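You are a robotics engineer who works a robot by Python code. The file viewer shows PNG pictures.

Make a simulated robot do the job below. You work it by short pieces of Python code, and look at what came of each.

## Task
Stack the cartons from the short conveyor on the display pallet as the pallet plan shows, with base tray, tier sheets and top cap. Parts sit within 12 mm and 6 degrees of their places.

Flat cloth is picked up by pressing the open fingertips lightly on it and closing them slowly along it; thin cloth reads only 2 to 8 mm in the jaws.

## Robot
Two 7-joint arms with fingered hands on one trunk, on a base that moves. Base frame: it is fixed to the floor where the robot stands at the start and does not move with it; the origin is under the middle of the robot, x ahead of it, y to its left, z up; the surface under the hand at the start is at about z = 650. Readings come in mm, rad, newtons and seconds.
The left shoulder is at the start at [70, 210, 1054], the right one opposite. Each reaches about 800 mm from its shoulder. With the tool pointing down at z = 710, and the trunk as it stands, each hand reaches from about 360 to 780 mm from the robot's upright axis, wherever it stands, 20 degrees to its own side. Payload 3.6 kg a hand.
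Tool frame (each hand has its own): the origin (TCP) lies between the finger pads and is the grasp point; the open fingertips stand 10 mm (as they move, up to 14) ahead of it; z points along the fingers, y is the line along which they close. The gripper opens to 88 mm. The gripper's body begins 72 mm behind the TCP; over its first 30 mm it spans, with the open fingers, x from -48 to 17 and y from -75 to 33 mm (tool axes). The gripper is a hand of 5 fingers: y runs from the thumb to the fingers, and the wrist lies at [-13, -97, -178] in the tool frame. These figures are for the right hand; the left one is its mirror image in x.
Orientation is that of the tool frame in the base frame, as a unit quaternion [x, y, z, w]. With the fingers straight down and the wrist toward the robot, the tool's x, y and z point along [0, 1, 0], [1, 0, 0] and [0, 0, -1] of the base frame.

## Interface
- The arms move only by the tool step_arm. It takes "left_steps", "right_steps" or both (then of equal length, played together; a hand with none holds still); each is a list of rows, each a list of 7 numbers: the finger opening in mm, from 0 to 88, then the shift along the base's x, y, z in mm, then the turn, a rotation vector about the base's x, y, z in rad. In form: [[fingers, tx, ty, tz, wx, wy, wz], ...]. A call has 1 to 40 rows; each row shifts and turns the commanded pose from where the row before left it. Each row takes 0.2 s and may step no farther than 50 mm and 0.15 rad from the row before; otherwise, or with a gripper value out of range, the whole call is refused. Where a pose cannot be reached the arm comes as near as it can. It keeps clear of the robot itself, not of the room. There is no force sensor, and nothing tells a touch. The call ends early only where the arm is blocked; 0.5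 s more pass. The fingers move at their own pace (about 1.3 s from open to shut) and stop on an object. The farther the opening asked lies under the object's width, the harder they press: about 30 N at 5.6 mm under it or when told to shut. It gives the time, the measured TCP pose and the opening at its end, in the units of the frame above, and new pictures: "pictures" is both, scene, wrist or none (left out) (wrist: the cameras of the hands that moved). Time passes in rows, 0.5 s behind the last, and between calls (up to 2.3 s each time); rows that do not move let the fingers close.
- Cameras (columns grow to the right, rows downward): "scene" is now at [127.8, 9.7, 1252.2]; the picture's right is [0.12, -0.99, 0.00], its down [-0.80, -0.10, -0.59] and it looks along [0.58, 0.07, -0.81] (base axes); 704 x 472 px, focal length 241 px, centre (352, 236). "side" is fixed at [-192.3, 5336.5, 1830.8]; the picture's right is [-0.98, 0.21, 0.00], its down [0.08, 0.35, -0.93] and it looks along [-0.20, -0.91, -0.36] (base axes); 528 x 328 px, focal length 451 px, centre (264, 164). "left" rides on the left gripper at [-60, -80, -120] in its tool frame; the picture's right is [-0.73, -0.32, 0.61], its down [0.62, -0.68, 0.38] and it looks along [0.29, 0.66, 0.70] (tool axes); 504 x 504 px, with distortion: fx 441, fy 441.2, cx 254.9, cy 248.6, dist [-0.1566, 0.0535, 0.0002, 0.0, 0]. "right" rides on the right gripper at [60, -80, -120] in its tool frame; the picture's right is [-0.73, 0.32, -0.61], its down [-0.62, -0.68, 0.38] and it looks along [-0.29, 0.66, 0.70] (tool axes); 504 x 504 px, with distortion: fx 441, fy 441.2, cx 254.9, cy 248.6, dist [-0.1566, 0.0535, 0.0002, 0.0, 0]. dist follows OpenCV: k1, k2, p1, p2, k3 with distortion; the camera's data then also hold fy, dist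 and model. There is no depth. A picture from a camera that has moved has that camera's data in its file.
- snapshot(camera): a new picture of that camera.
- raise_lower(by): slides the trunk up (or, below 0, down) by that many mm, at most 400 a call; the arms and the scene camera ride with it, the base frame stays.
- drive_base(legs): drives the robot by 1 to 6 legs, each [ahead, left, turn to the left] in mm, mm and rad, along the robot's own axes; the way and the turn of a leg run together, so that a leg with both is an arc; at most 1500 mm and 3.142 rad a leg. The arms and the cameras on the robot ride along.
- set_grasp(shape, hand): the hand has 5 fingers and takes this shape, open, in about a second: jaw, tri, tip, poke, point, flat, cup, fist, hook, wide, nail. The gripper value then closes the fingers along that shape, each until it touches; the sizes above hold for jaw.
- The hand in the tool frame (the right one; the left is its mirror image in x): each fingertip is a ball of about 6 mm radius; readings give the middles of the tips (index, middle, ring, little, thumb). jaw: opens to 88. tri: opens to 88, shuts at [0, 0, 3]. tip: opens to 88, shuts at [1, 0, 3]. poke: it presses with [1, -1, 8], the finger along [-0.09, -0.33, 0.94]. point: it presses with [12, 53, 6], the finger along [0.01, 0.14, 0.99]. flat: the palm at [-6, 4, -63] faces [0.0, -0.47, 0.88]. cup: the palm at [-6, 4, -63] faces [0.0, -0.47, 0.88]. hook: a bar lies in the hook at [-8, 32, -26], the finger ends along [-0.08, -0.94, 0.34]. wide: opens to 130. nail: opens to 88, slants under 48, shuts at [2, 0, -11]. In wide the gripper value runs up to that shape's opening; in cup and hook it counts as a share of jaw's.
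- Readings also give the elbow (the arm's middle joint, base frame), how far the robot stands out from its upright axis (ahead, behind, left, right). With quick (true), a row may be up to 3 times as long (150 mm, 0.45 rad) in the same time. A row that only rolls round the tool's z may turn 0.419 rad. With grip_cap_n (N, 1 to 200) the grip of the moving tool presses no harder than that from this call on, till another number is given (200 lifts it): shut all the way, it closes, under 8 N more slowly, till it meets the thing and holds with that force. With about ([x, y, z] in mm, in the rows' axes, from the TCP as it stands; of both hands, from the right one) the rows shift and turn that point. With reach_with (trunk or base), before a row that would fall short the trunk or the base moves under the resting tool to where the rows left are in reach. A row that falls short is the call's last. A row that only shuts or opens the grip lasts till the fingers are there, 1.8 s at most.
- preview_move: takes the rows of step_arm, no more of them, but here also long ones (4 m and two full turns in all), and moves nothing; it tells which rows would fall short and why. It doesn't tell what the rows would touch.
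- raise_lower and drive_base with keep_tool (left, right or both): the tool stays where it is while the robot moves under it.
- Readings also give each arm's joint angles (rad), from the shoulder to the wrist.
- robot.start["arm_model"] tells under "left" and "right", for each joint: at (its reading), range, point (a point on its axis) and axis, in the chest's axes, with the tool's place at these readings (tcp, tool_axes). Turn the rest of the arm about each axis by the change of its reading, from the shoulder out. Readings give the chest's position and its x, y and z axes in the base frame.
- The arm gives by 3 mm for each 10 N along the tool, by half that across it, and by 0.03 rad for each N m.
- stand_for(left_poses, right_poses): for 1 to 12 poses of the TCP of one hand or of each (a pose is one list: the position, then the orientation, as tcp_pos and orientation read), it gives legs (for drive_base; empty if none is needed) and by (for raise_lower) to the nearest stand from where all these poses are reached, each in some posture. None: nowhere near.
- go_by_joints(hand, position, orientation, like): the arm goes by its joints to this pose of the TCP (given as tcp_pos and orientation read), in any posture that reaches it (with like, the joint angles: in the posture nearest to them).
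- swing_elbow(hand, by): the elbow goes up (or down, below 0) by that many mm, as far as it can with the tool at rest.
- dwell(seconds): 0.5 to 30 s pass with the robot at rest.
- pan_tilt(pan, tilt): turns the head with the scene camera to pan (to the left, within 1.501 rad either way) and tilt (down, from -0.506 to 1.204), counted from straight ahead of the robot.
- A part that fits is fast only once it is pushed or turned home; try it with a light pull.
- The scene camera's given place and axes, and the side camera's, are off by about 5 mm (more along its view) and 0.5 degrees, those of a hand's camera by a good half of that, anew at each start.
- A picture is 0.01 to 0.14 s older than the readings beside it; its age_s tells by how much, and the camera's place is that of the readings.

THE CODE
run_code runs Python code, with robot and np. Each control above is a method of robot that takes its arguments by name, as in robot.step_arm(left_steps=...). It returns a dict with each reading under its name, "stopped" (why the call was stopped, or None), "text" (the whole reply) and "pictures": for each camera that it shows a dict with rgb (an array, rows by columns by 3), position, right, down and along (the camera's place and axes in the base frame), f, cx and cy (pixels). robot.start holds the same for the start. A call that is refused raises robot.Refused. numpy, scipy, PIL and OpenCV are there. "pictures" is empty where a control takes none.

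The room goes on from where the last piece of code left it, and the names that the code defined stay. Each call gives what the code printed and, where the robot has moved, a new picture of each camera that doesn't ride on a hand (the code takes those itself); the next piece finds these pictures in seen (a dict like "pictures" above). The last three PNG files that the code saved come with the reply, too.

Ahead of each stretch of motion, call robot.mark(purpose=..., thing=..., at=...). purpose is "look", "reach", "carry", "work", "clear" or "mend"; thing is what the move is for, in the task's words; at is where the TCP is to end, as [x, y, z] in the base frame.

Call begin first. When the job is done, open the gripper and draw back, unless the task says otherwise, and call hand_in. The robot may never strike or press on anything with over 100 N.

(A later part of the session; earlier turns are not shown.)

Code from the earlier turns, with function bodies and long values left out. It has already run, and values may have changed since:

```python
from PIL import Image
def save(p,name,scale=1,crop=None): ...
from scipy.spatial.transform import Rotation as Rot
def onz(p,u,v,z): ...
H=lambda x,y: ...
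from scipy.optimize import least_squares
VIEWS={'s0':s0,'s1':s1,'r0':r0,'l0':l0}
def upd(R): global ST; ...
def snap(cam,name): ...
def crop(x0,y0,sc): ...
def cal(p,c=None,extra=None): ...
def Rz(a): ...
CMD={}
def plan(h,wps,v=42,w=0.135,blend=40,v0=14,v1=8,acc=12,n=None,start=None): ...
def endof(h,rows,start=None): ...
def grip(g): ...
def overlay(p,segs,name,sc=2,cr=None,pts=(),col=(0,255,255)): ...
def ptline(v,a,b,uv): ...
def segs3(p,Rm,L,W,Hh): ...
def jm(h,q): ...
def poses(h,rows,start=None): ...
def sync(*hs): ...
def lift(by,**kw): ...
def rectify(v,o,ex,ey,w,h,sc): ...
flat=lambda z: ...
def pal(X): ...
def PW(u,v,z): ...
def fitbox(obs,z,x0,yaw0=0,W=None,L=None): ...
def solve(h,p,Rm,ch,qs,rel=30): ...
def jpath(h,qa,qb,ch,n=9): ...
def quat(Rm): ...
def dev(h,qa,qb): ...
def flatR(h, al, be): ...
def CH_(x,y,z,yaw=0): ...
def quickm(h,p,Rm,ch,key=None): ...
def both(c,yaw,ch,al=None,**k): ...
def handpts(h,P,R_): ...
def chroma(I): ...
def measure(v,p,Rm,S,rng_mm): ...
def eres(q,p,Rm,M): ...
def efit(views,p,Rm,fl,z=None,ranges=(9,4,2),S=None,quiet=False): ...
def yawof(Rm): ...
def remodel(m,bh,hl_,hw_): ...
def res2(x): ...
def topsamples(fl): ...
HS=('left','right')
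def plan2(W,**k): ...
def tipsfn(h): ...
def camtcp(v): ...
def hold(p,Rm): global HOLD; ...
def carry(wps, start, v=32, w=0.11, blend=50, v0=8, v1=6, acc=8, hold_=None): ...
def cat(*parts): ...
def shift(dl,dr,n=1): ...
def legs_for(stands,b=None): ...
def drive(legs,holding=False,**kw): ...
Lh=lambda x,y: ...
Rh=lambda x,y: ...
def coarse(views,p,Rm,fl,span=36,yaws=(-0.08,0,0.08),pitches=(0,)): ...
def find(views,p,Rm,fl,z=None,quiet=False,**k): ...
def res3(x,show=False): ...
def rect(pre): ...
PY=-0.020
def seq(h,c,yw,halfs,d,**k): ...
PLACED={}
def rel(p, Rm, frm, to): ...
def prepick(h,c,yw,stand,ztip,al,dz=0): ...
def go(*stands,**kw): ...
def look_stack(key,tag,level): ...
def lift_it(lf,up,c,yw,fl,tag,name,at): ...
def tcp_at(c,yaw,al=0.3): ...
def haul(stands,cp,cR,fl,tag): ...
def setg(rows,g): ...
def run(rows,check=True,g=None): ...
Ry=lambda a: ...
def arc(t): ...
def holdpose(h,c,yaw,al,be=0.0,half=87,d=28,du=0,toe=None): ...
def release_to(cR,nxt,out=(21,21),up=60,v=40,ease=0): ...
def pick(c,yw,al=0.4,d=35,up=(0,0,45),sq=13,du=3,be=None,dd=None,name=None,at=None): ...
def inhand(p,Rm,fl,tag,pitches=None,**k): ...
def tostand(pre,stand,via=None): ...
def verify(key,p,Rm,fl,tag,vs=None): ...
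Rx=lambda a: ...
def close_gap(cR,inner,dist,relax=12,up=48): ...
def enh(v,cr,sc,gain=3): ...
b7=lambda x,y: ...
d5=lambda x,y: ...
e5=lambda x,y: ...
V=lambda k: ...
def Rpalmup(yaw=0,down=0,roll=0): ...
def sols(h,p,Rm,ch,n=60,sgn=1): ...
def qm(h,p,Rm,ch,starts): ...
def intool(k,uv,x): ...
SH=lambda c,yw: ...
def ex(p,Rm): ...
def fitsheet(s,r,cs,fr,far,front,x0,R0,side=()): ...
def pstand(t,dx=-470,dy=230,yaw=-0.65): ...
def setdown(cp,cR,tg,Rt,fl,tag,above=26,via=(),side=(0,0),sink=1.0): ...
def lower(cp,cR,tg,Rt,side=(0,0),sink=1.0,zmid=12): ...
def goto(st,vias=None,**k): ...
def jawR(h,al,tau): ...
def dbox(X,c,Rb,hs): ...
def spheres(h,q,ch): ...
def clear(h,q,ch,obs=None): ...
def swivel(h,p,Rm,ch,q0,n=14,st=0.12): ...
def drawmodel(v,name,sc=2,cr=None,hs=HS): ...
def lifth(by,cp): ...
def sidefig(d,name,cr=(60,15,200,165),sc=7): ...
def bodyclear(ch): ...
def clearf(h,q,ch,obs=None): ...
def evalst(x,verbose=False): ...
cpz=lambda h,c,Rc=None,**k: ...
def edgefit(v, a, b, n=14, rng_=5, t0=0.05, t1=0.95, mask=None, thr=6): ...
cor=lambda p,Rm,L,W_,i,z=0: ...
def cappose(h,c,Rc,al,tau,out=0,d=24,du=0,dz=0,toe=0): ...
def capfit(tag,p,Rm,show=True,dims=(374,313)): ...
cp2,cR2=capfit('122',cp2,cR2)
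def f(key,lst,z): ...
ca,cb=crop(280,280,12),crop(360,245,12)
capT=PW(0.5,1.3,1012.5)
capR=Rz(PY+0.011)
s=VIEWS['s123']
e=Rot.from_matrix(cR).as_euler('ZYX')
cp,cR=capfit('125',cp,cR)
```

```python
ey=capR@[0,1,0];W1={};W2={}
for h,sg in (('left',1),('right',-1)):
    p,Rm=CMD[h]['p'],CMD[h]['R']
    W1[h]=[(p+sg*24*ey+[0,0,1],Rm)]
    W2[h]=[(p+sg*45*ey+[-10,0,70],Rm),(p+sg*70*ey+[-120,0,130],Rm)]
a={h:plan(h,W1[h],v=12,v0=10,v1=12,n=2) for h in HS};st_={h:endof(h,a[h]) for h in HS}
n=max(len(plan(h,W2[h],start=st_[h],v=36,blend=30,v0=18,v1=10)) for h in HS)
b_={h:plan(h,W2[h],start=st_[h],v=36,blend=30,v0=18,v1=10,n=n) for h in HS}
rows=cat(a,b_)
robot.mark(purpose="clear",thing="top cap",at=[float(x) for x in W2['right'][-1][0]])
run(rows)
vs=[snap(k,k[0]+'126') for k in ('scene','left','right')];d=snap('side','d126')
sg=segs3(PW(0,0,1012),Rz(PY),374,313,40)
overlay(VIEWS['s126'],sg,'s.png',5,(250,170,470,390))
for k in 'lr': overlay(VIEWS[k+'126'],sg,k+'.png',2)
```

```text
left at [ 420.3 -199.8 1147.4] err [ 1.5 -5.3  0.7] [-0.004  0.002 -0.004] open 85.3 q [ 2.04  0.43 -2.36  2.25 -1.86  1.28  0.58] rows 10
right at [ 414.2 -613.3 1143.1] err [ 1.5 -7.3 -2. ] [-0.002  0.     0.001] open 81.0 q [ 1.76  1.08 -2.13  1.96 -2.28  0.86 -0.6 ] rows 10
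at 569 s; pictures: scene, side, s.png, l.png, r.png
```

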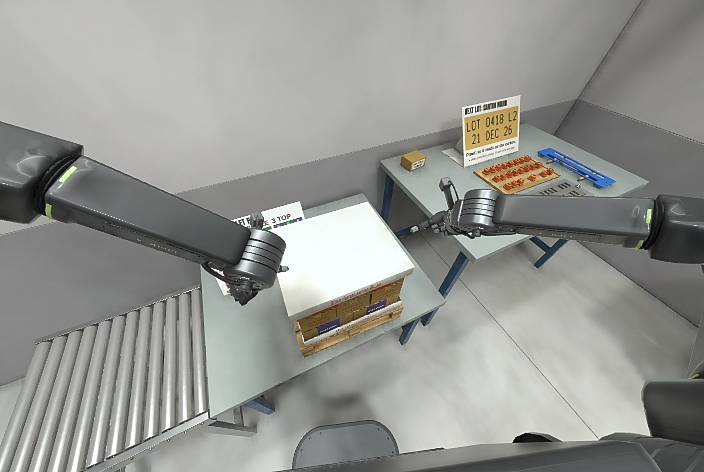

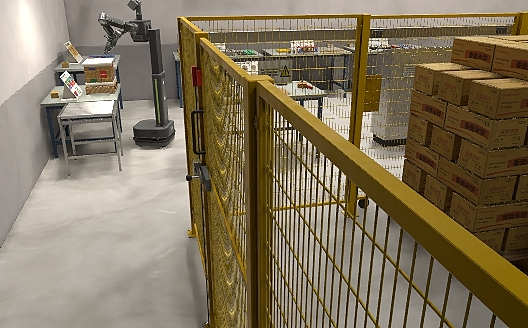

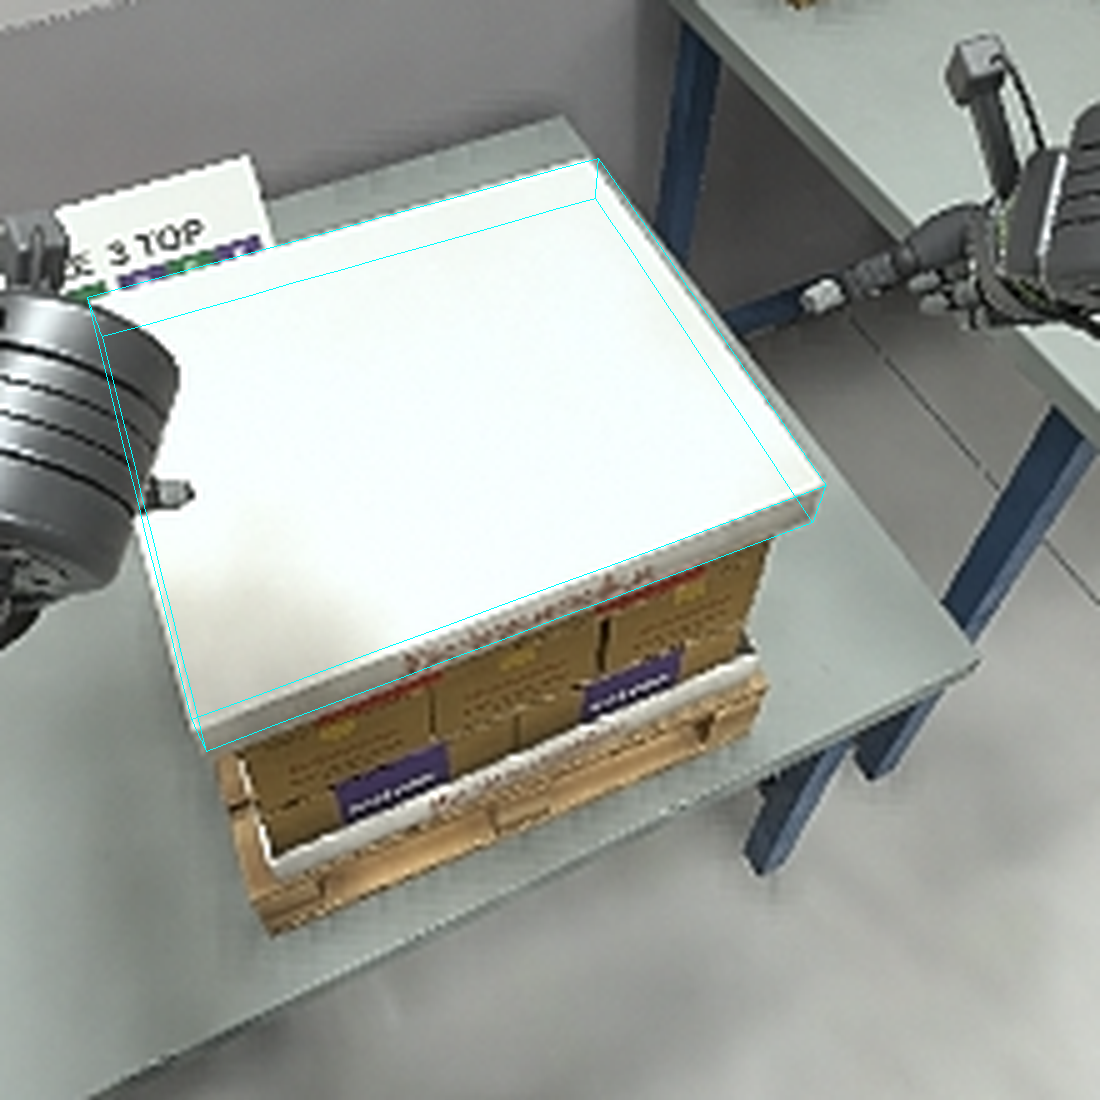

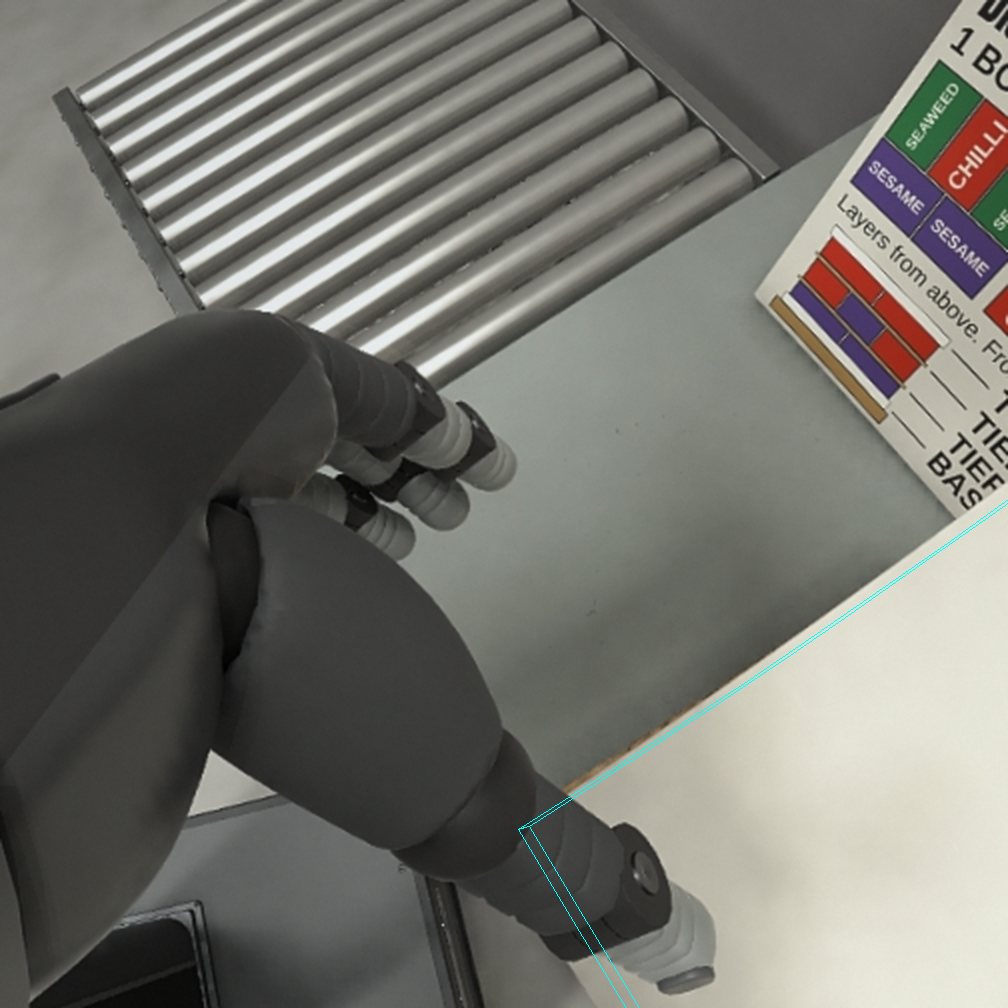

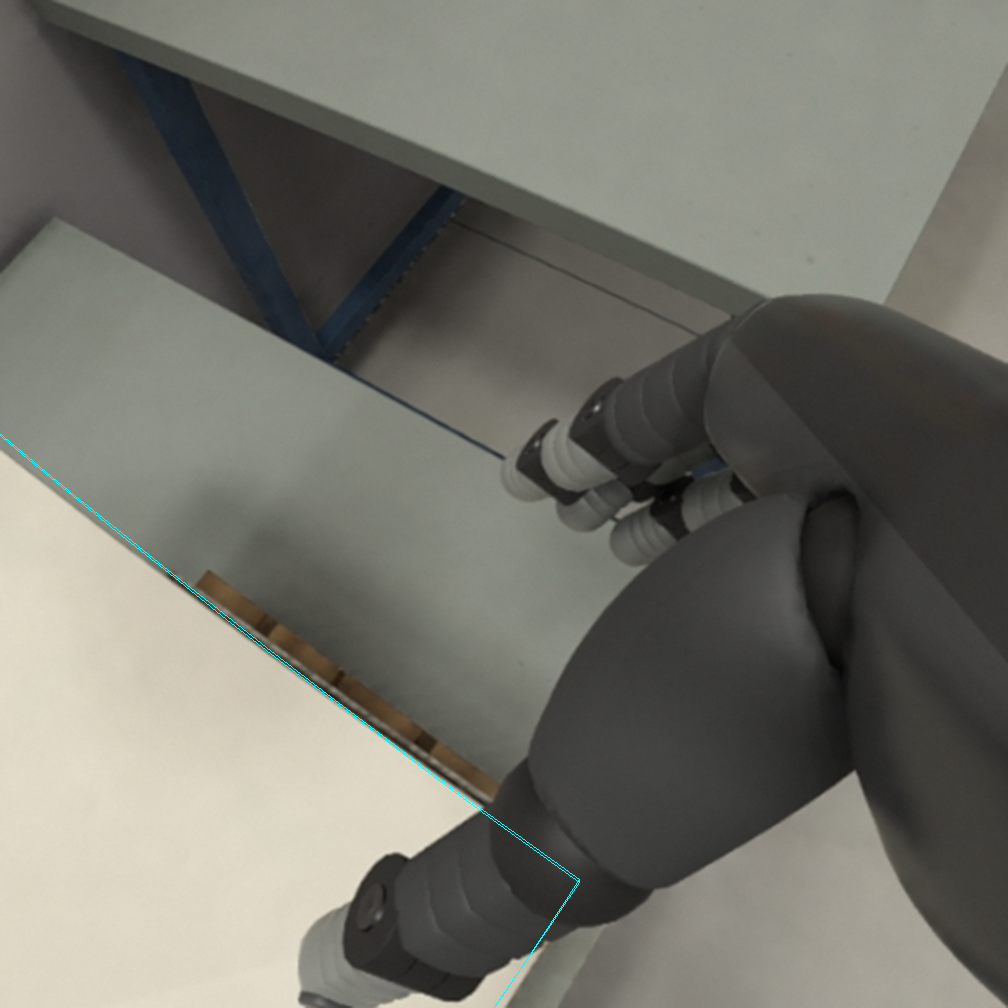

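```python
p,Rm=PW(0,1,1012),Rz(PY+0.012);L_,W_=374,313
segs={'l':[(0,3,0.1,0.8)],'r':[(1,2,0.2,0.9)],'s':[(2,3,0.04,0.6),(2,1,0.04,0.96),(1,0,0.03,0.97),(0,3,0.03,0.3)]}
for rg_ in ((7,3),(4,2)):
    E=[(k+'126',i,j,uv) for k,ss in segs.items() for i,j,t0,t1 in ss for uv in edgefit(VIEWS[k+'126'],cor(p,Rm,L_,W_,i),cor(p,Rm,L_,W_,j),t0=t0,t1=t1,n=12,rng_=rg_[k=='s'])]
    so=least_squares(lambda x:np.r_[[ptline(VIEWS[k],cor(p+x[:3],Rot.from_rotvec(x[3:]/200).as_matrix()@Rm,L_,W_,i),cor(p+x[:3],Rot.from_rotvec(x[3:]/200).as_matrix()@Rm,L_,W_,j),uv)/(0.5 if k[0]=='s' else 1) for k,i,j,uv in E],x*0.05],np.zeros(6),loss='soft_l1',f_scale=0.7)
    p=p+so.x[:3];Rm=Rot.from_rotvec(so.x[3:]/200).as_matrix()@Rm
print('cap',pal(p).round(1),'top z',p[2].round(1),'ypr rel. pallet',Rot.from_matrix(Rz(-PY)@Rm).as_euler('ZYX').round(3))
for k in PLACED: print(k,PLACED[k][2],pal(PLACED[k][0]).round()[:2],end='; ')
print();print('board corner now',onz(V('s126'),*crop(250,170,5)(249,156),914).round())
save(VIEWS['d126'],'d.png',10,(50,10,170,125))
```

```text
cap [ -9.5   2.9 281.8] top z 1022.8 ypr rel. pallet [ 0.016  0.011 -0.002]
L1R sea [  61. -115.]; L1M chi [59.  1.]; L1L sea [ 56. 116.]; L1FL ses [-90.  91.]; L1FR ses [-86. -87.]; L2R chi [ -57. -117.]; L2M ses [-57.   1.]; L2L chi [-60. 117.]; L2BR sea [ 87. -88.]; L2BL sea [87. 92.]; L3R ses [  60. -117.]; L3M sea [56.  0.]; L3L ses [ 54. 114.]; L3FR chi [-87. -86.]; L3FL chi [-91.  90.]; 
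board corner now [ 913. -378.  914.]
at 569 s; pictures: d.png
```

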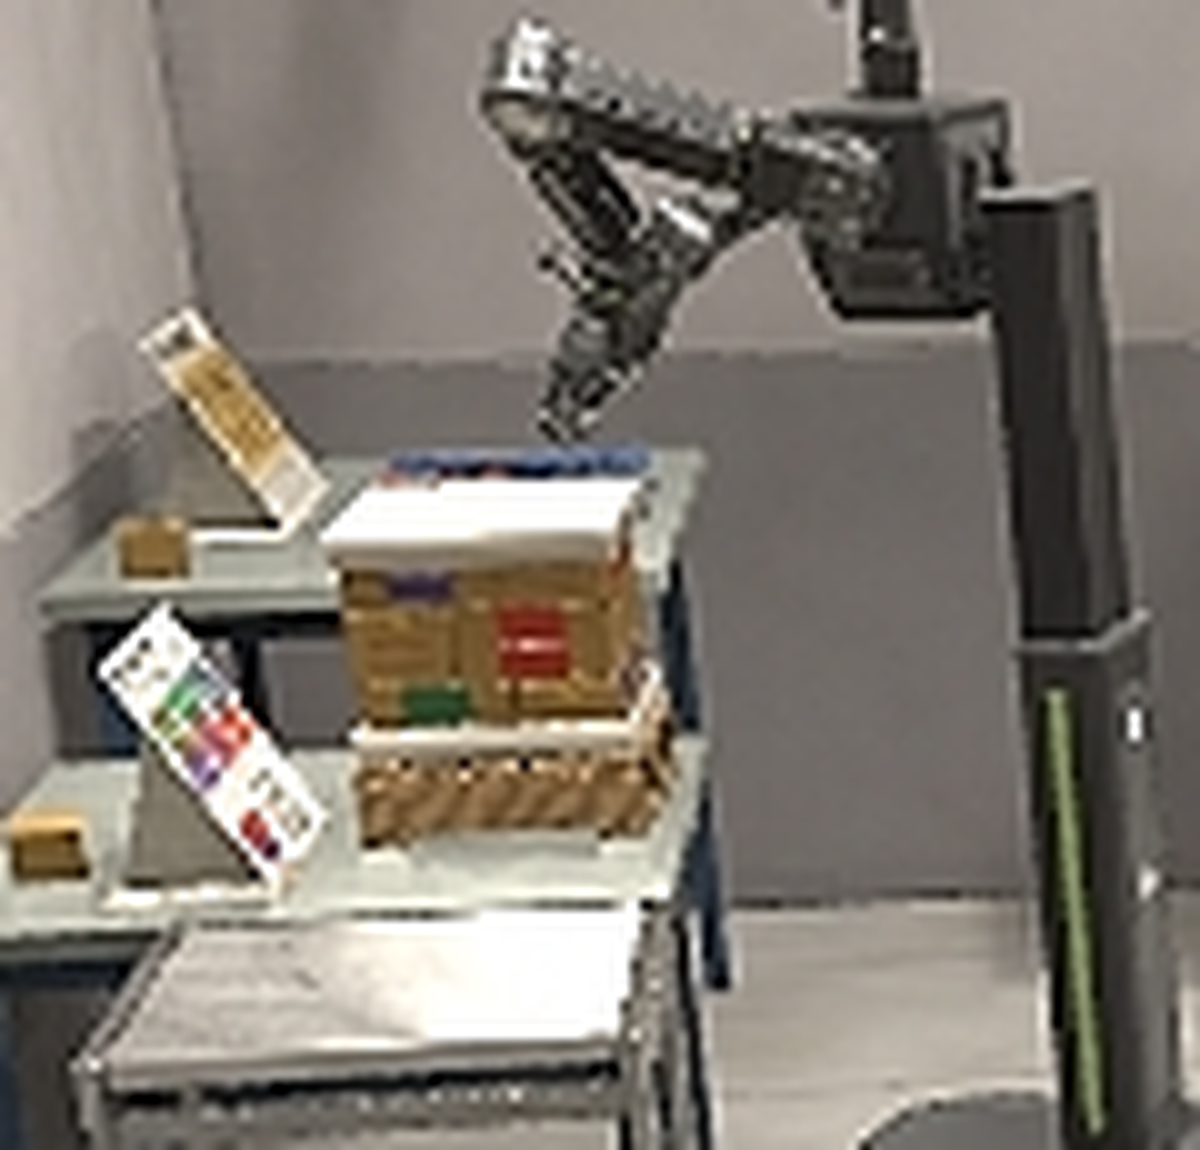

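```python
p,Rm=PW(-3,2,1013),Rz(PY+0.014)
segs={'l':[(0,3,0.1,0.8),(0,1,0.125,0.15)],'r':[(1,2,0.2,0.9),(1,0,0.06,0.11)],'s':[(2,3,0.04,0.6),(2,1,0.04,0.96),(1,0,0.03,0.97),(0,3,0.03,0.3)]}
E=[(k+'126',i,j,uv) for k,ss in segs.items() for i,j,t0,t1 in ss for uv in edgefit(VIEWS[k+'126'],cor(p,Rm,L_,W_,i),cor(p,Rm,L_,W_,j),t0=t0,t1=t1,n=12,rng_=(7,2.5)[k=='s'])]
E=[e for e in E if not(e[0][0]!='s' and {e[1],e[2]}=={0,1})]
E+=[('l126',0,1,np.array(H(*u))) for u in [(571,964),(584,984),(597,1004)]*3]+[('r126',1,0,np.array(H(*u))) for u in [(547,944),(529,974),(511,1004)]*3]
for zf in (None,1012):
    def F(x):
        pp=p+x[:3];R_=Rot.from_rotvec(x[3:]/200).as_matrix()@Rm
        return np.r_[[ptline(VIEWS[k],cor(pp,R_,L_,W_,i),cor(pp,R_,L_,W_,j),uv)/(0.5 if k[0]=='s' else 1) for k,i,j,uv in E],x*0.05,0 if zf is None else (pp[2]-zf)*30]
    so=least_squares(F,np.zeros(6),loss='soft_l1',f_scale=1.0);pp=p+so.x[:3];R_=Rot.from_rotvec(so.x[3:]/200).as_matrix()@Rm
    print(zf,pal(pp).round(1)[:2],pp[2].round(1),Rot.from_matrix(Rz(-PY)@R_).as_euler('ZYX').round(3),round(so.cost,1))
# same camera pose before and after release: shift of the cap's edges in the raw picture
for key in ('s125','s126'):
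    v=VIEWS[key];o=[]
    for i,j,t0,t1 in [(2,3,0.05,0.5),(1,0,0.05,0.95)]:
        a,b_=cor(PW(1,2,1011),Rz(PY+0.013),L_,W_,i),cor(PW(1,2,1011),Rz(PY+0.013),L_,W_,j)
        o.append(np.round(np.median([ptline(v,a,b_,u) for u in edgefit(v,a,b_,t0=t0,t1=t1,n=12,rng_=2.5)]),2))
    print(key,o,cal(v)['position'].round(1))
im=Image.new('RGB',(1200,600))
for n,key in enumerate(('s125','s126')): im.paste(Image.fromarray(VIEWS[key]['rgb']).crop((275,220,425,370)).resize((600,600),Image.LANCZOS),(600*n,0))
im.save('a.png')
```

```text
None [-4.8  3. ] 1015.9 [ 0.014 -0.008  0.002] 34.7
1012 [-4.9  3.3] 1012.0 [ 0.016 -0.004 -0.009] 56.0
s125 [np.float64(-0.64), np.float64(0.14)] [  94.3 -261.4 1600.9]
s126 [np.float64(-0.1), np.float64(1.39)] [  93.4 -261.7 1600.9]
at 569 s; pictures: a.png
```

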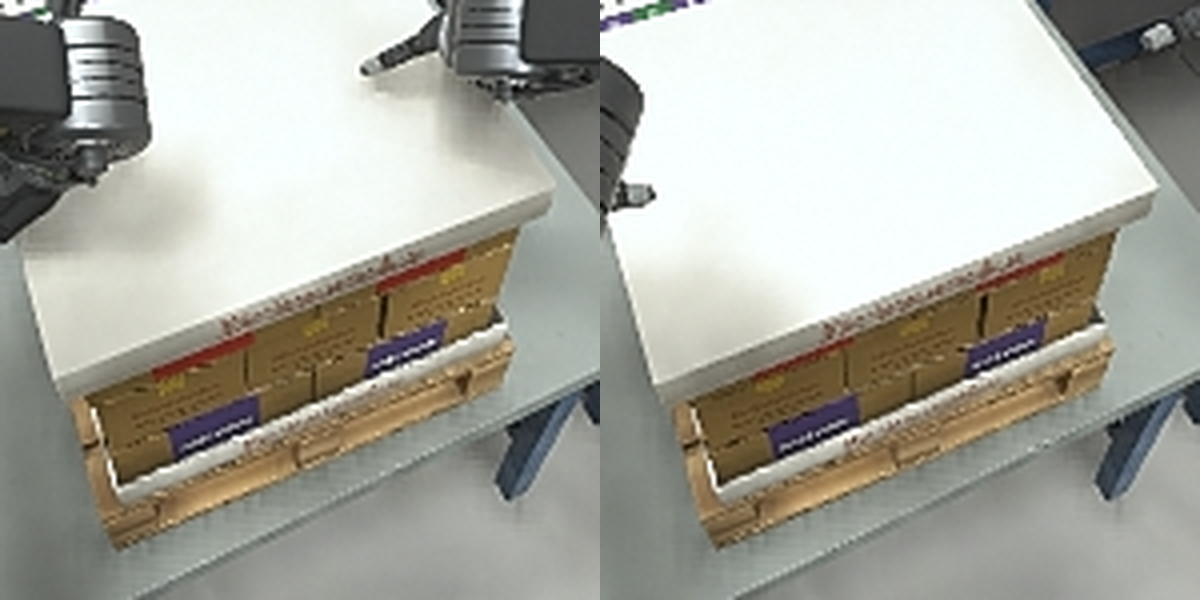

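Request:
hand_in()

```text
Handed in.
```

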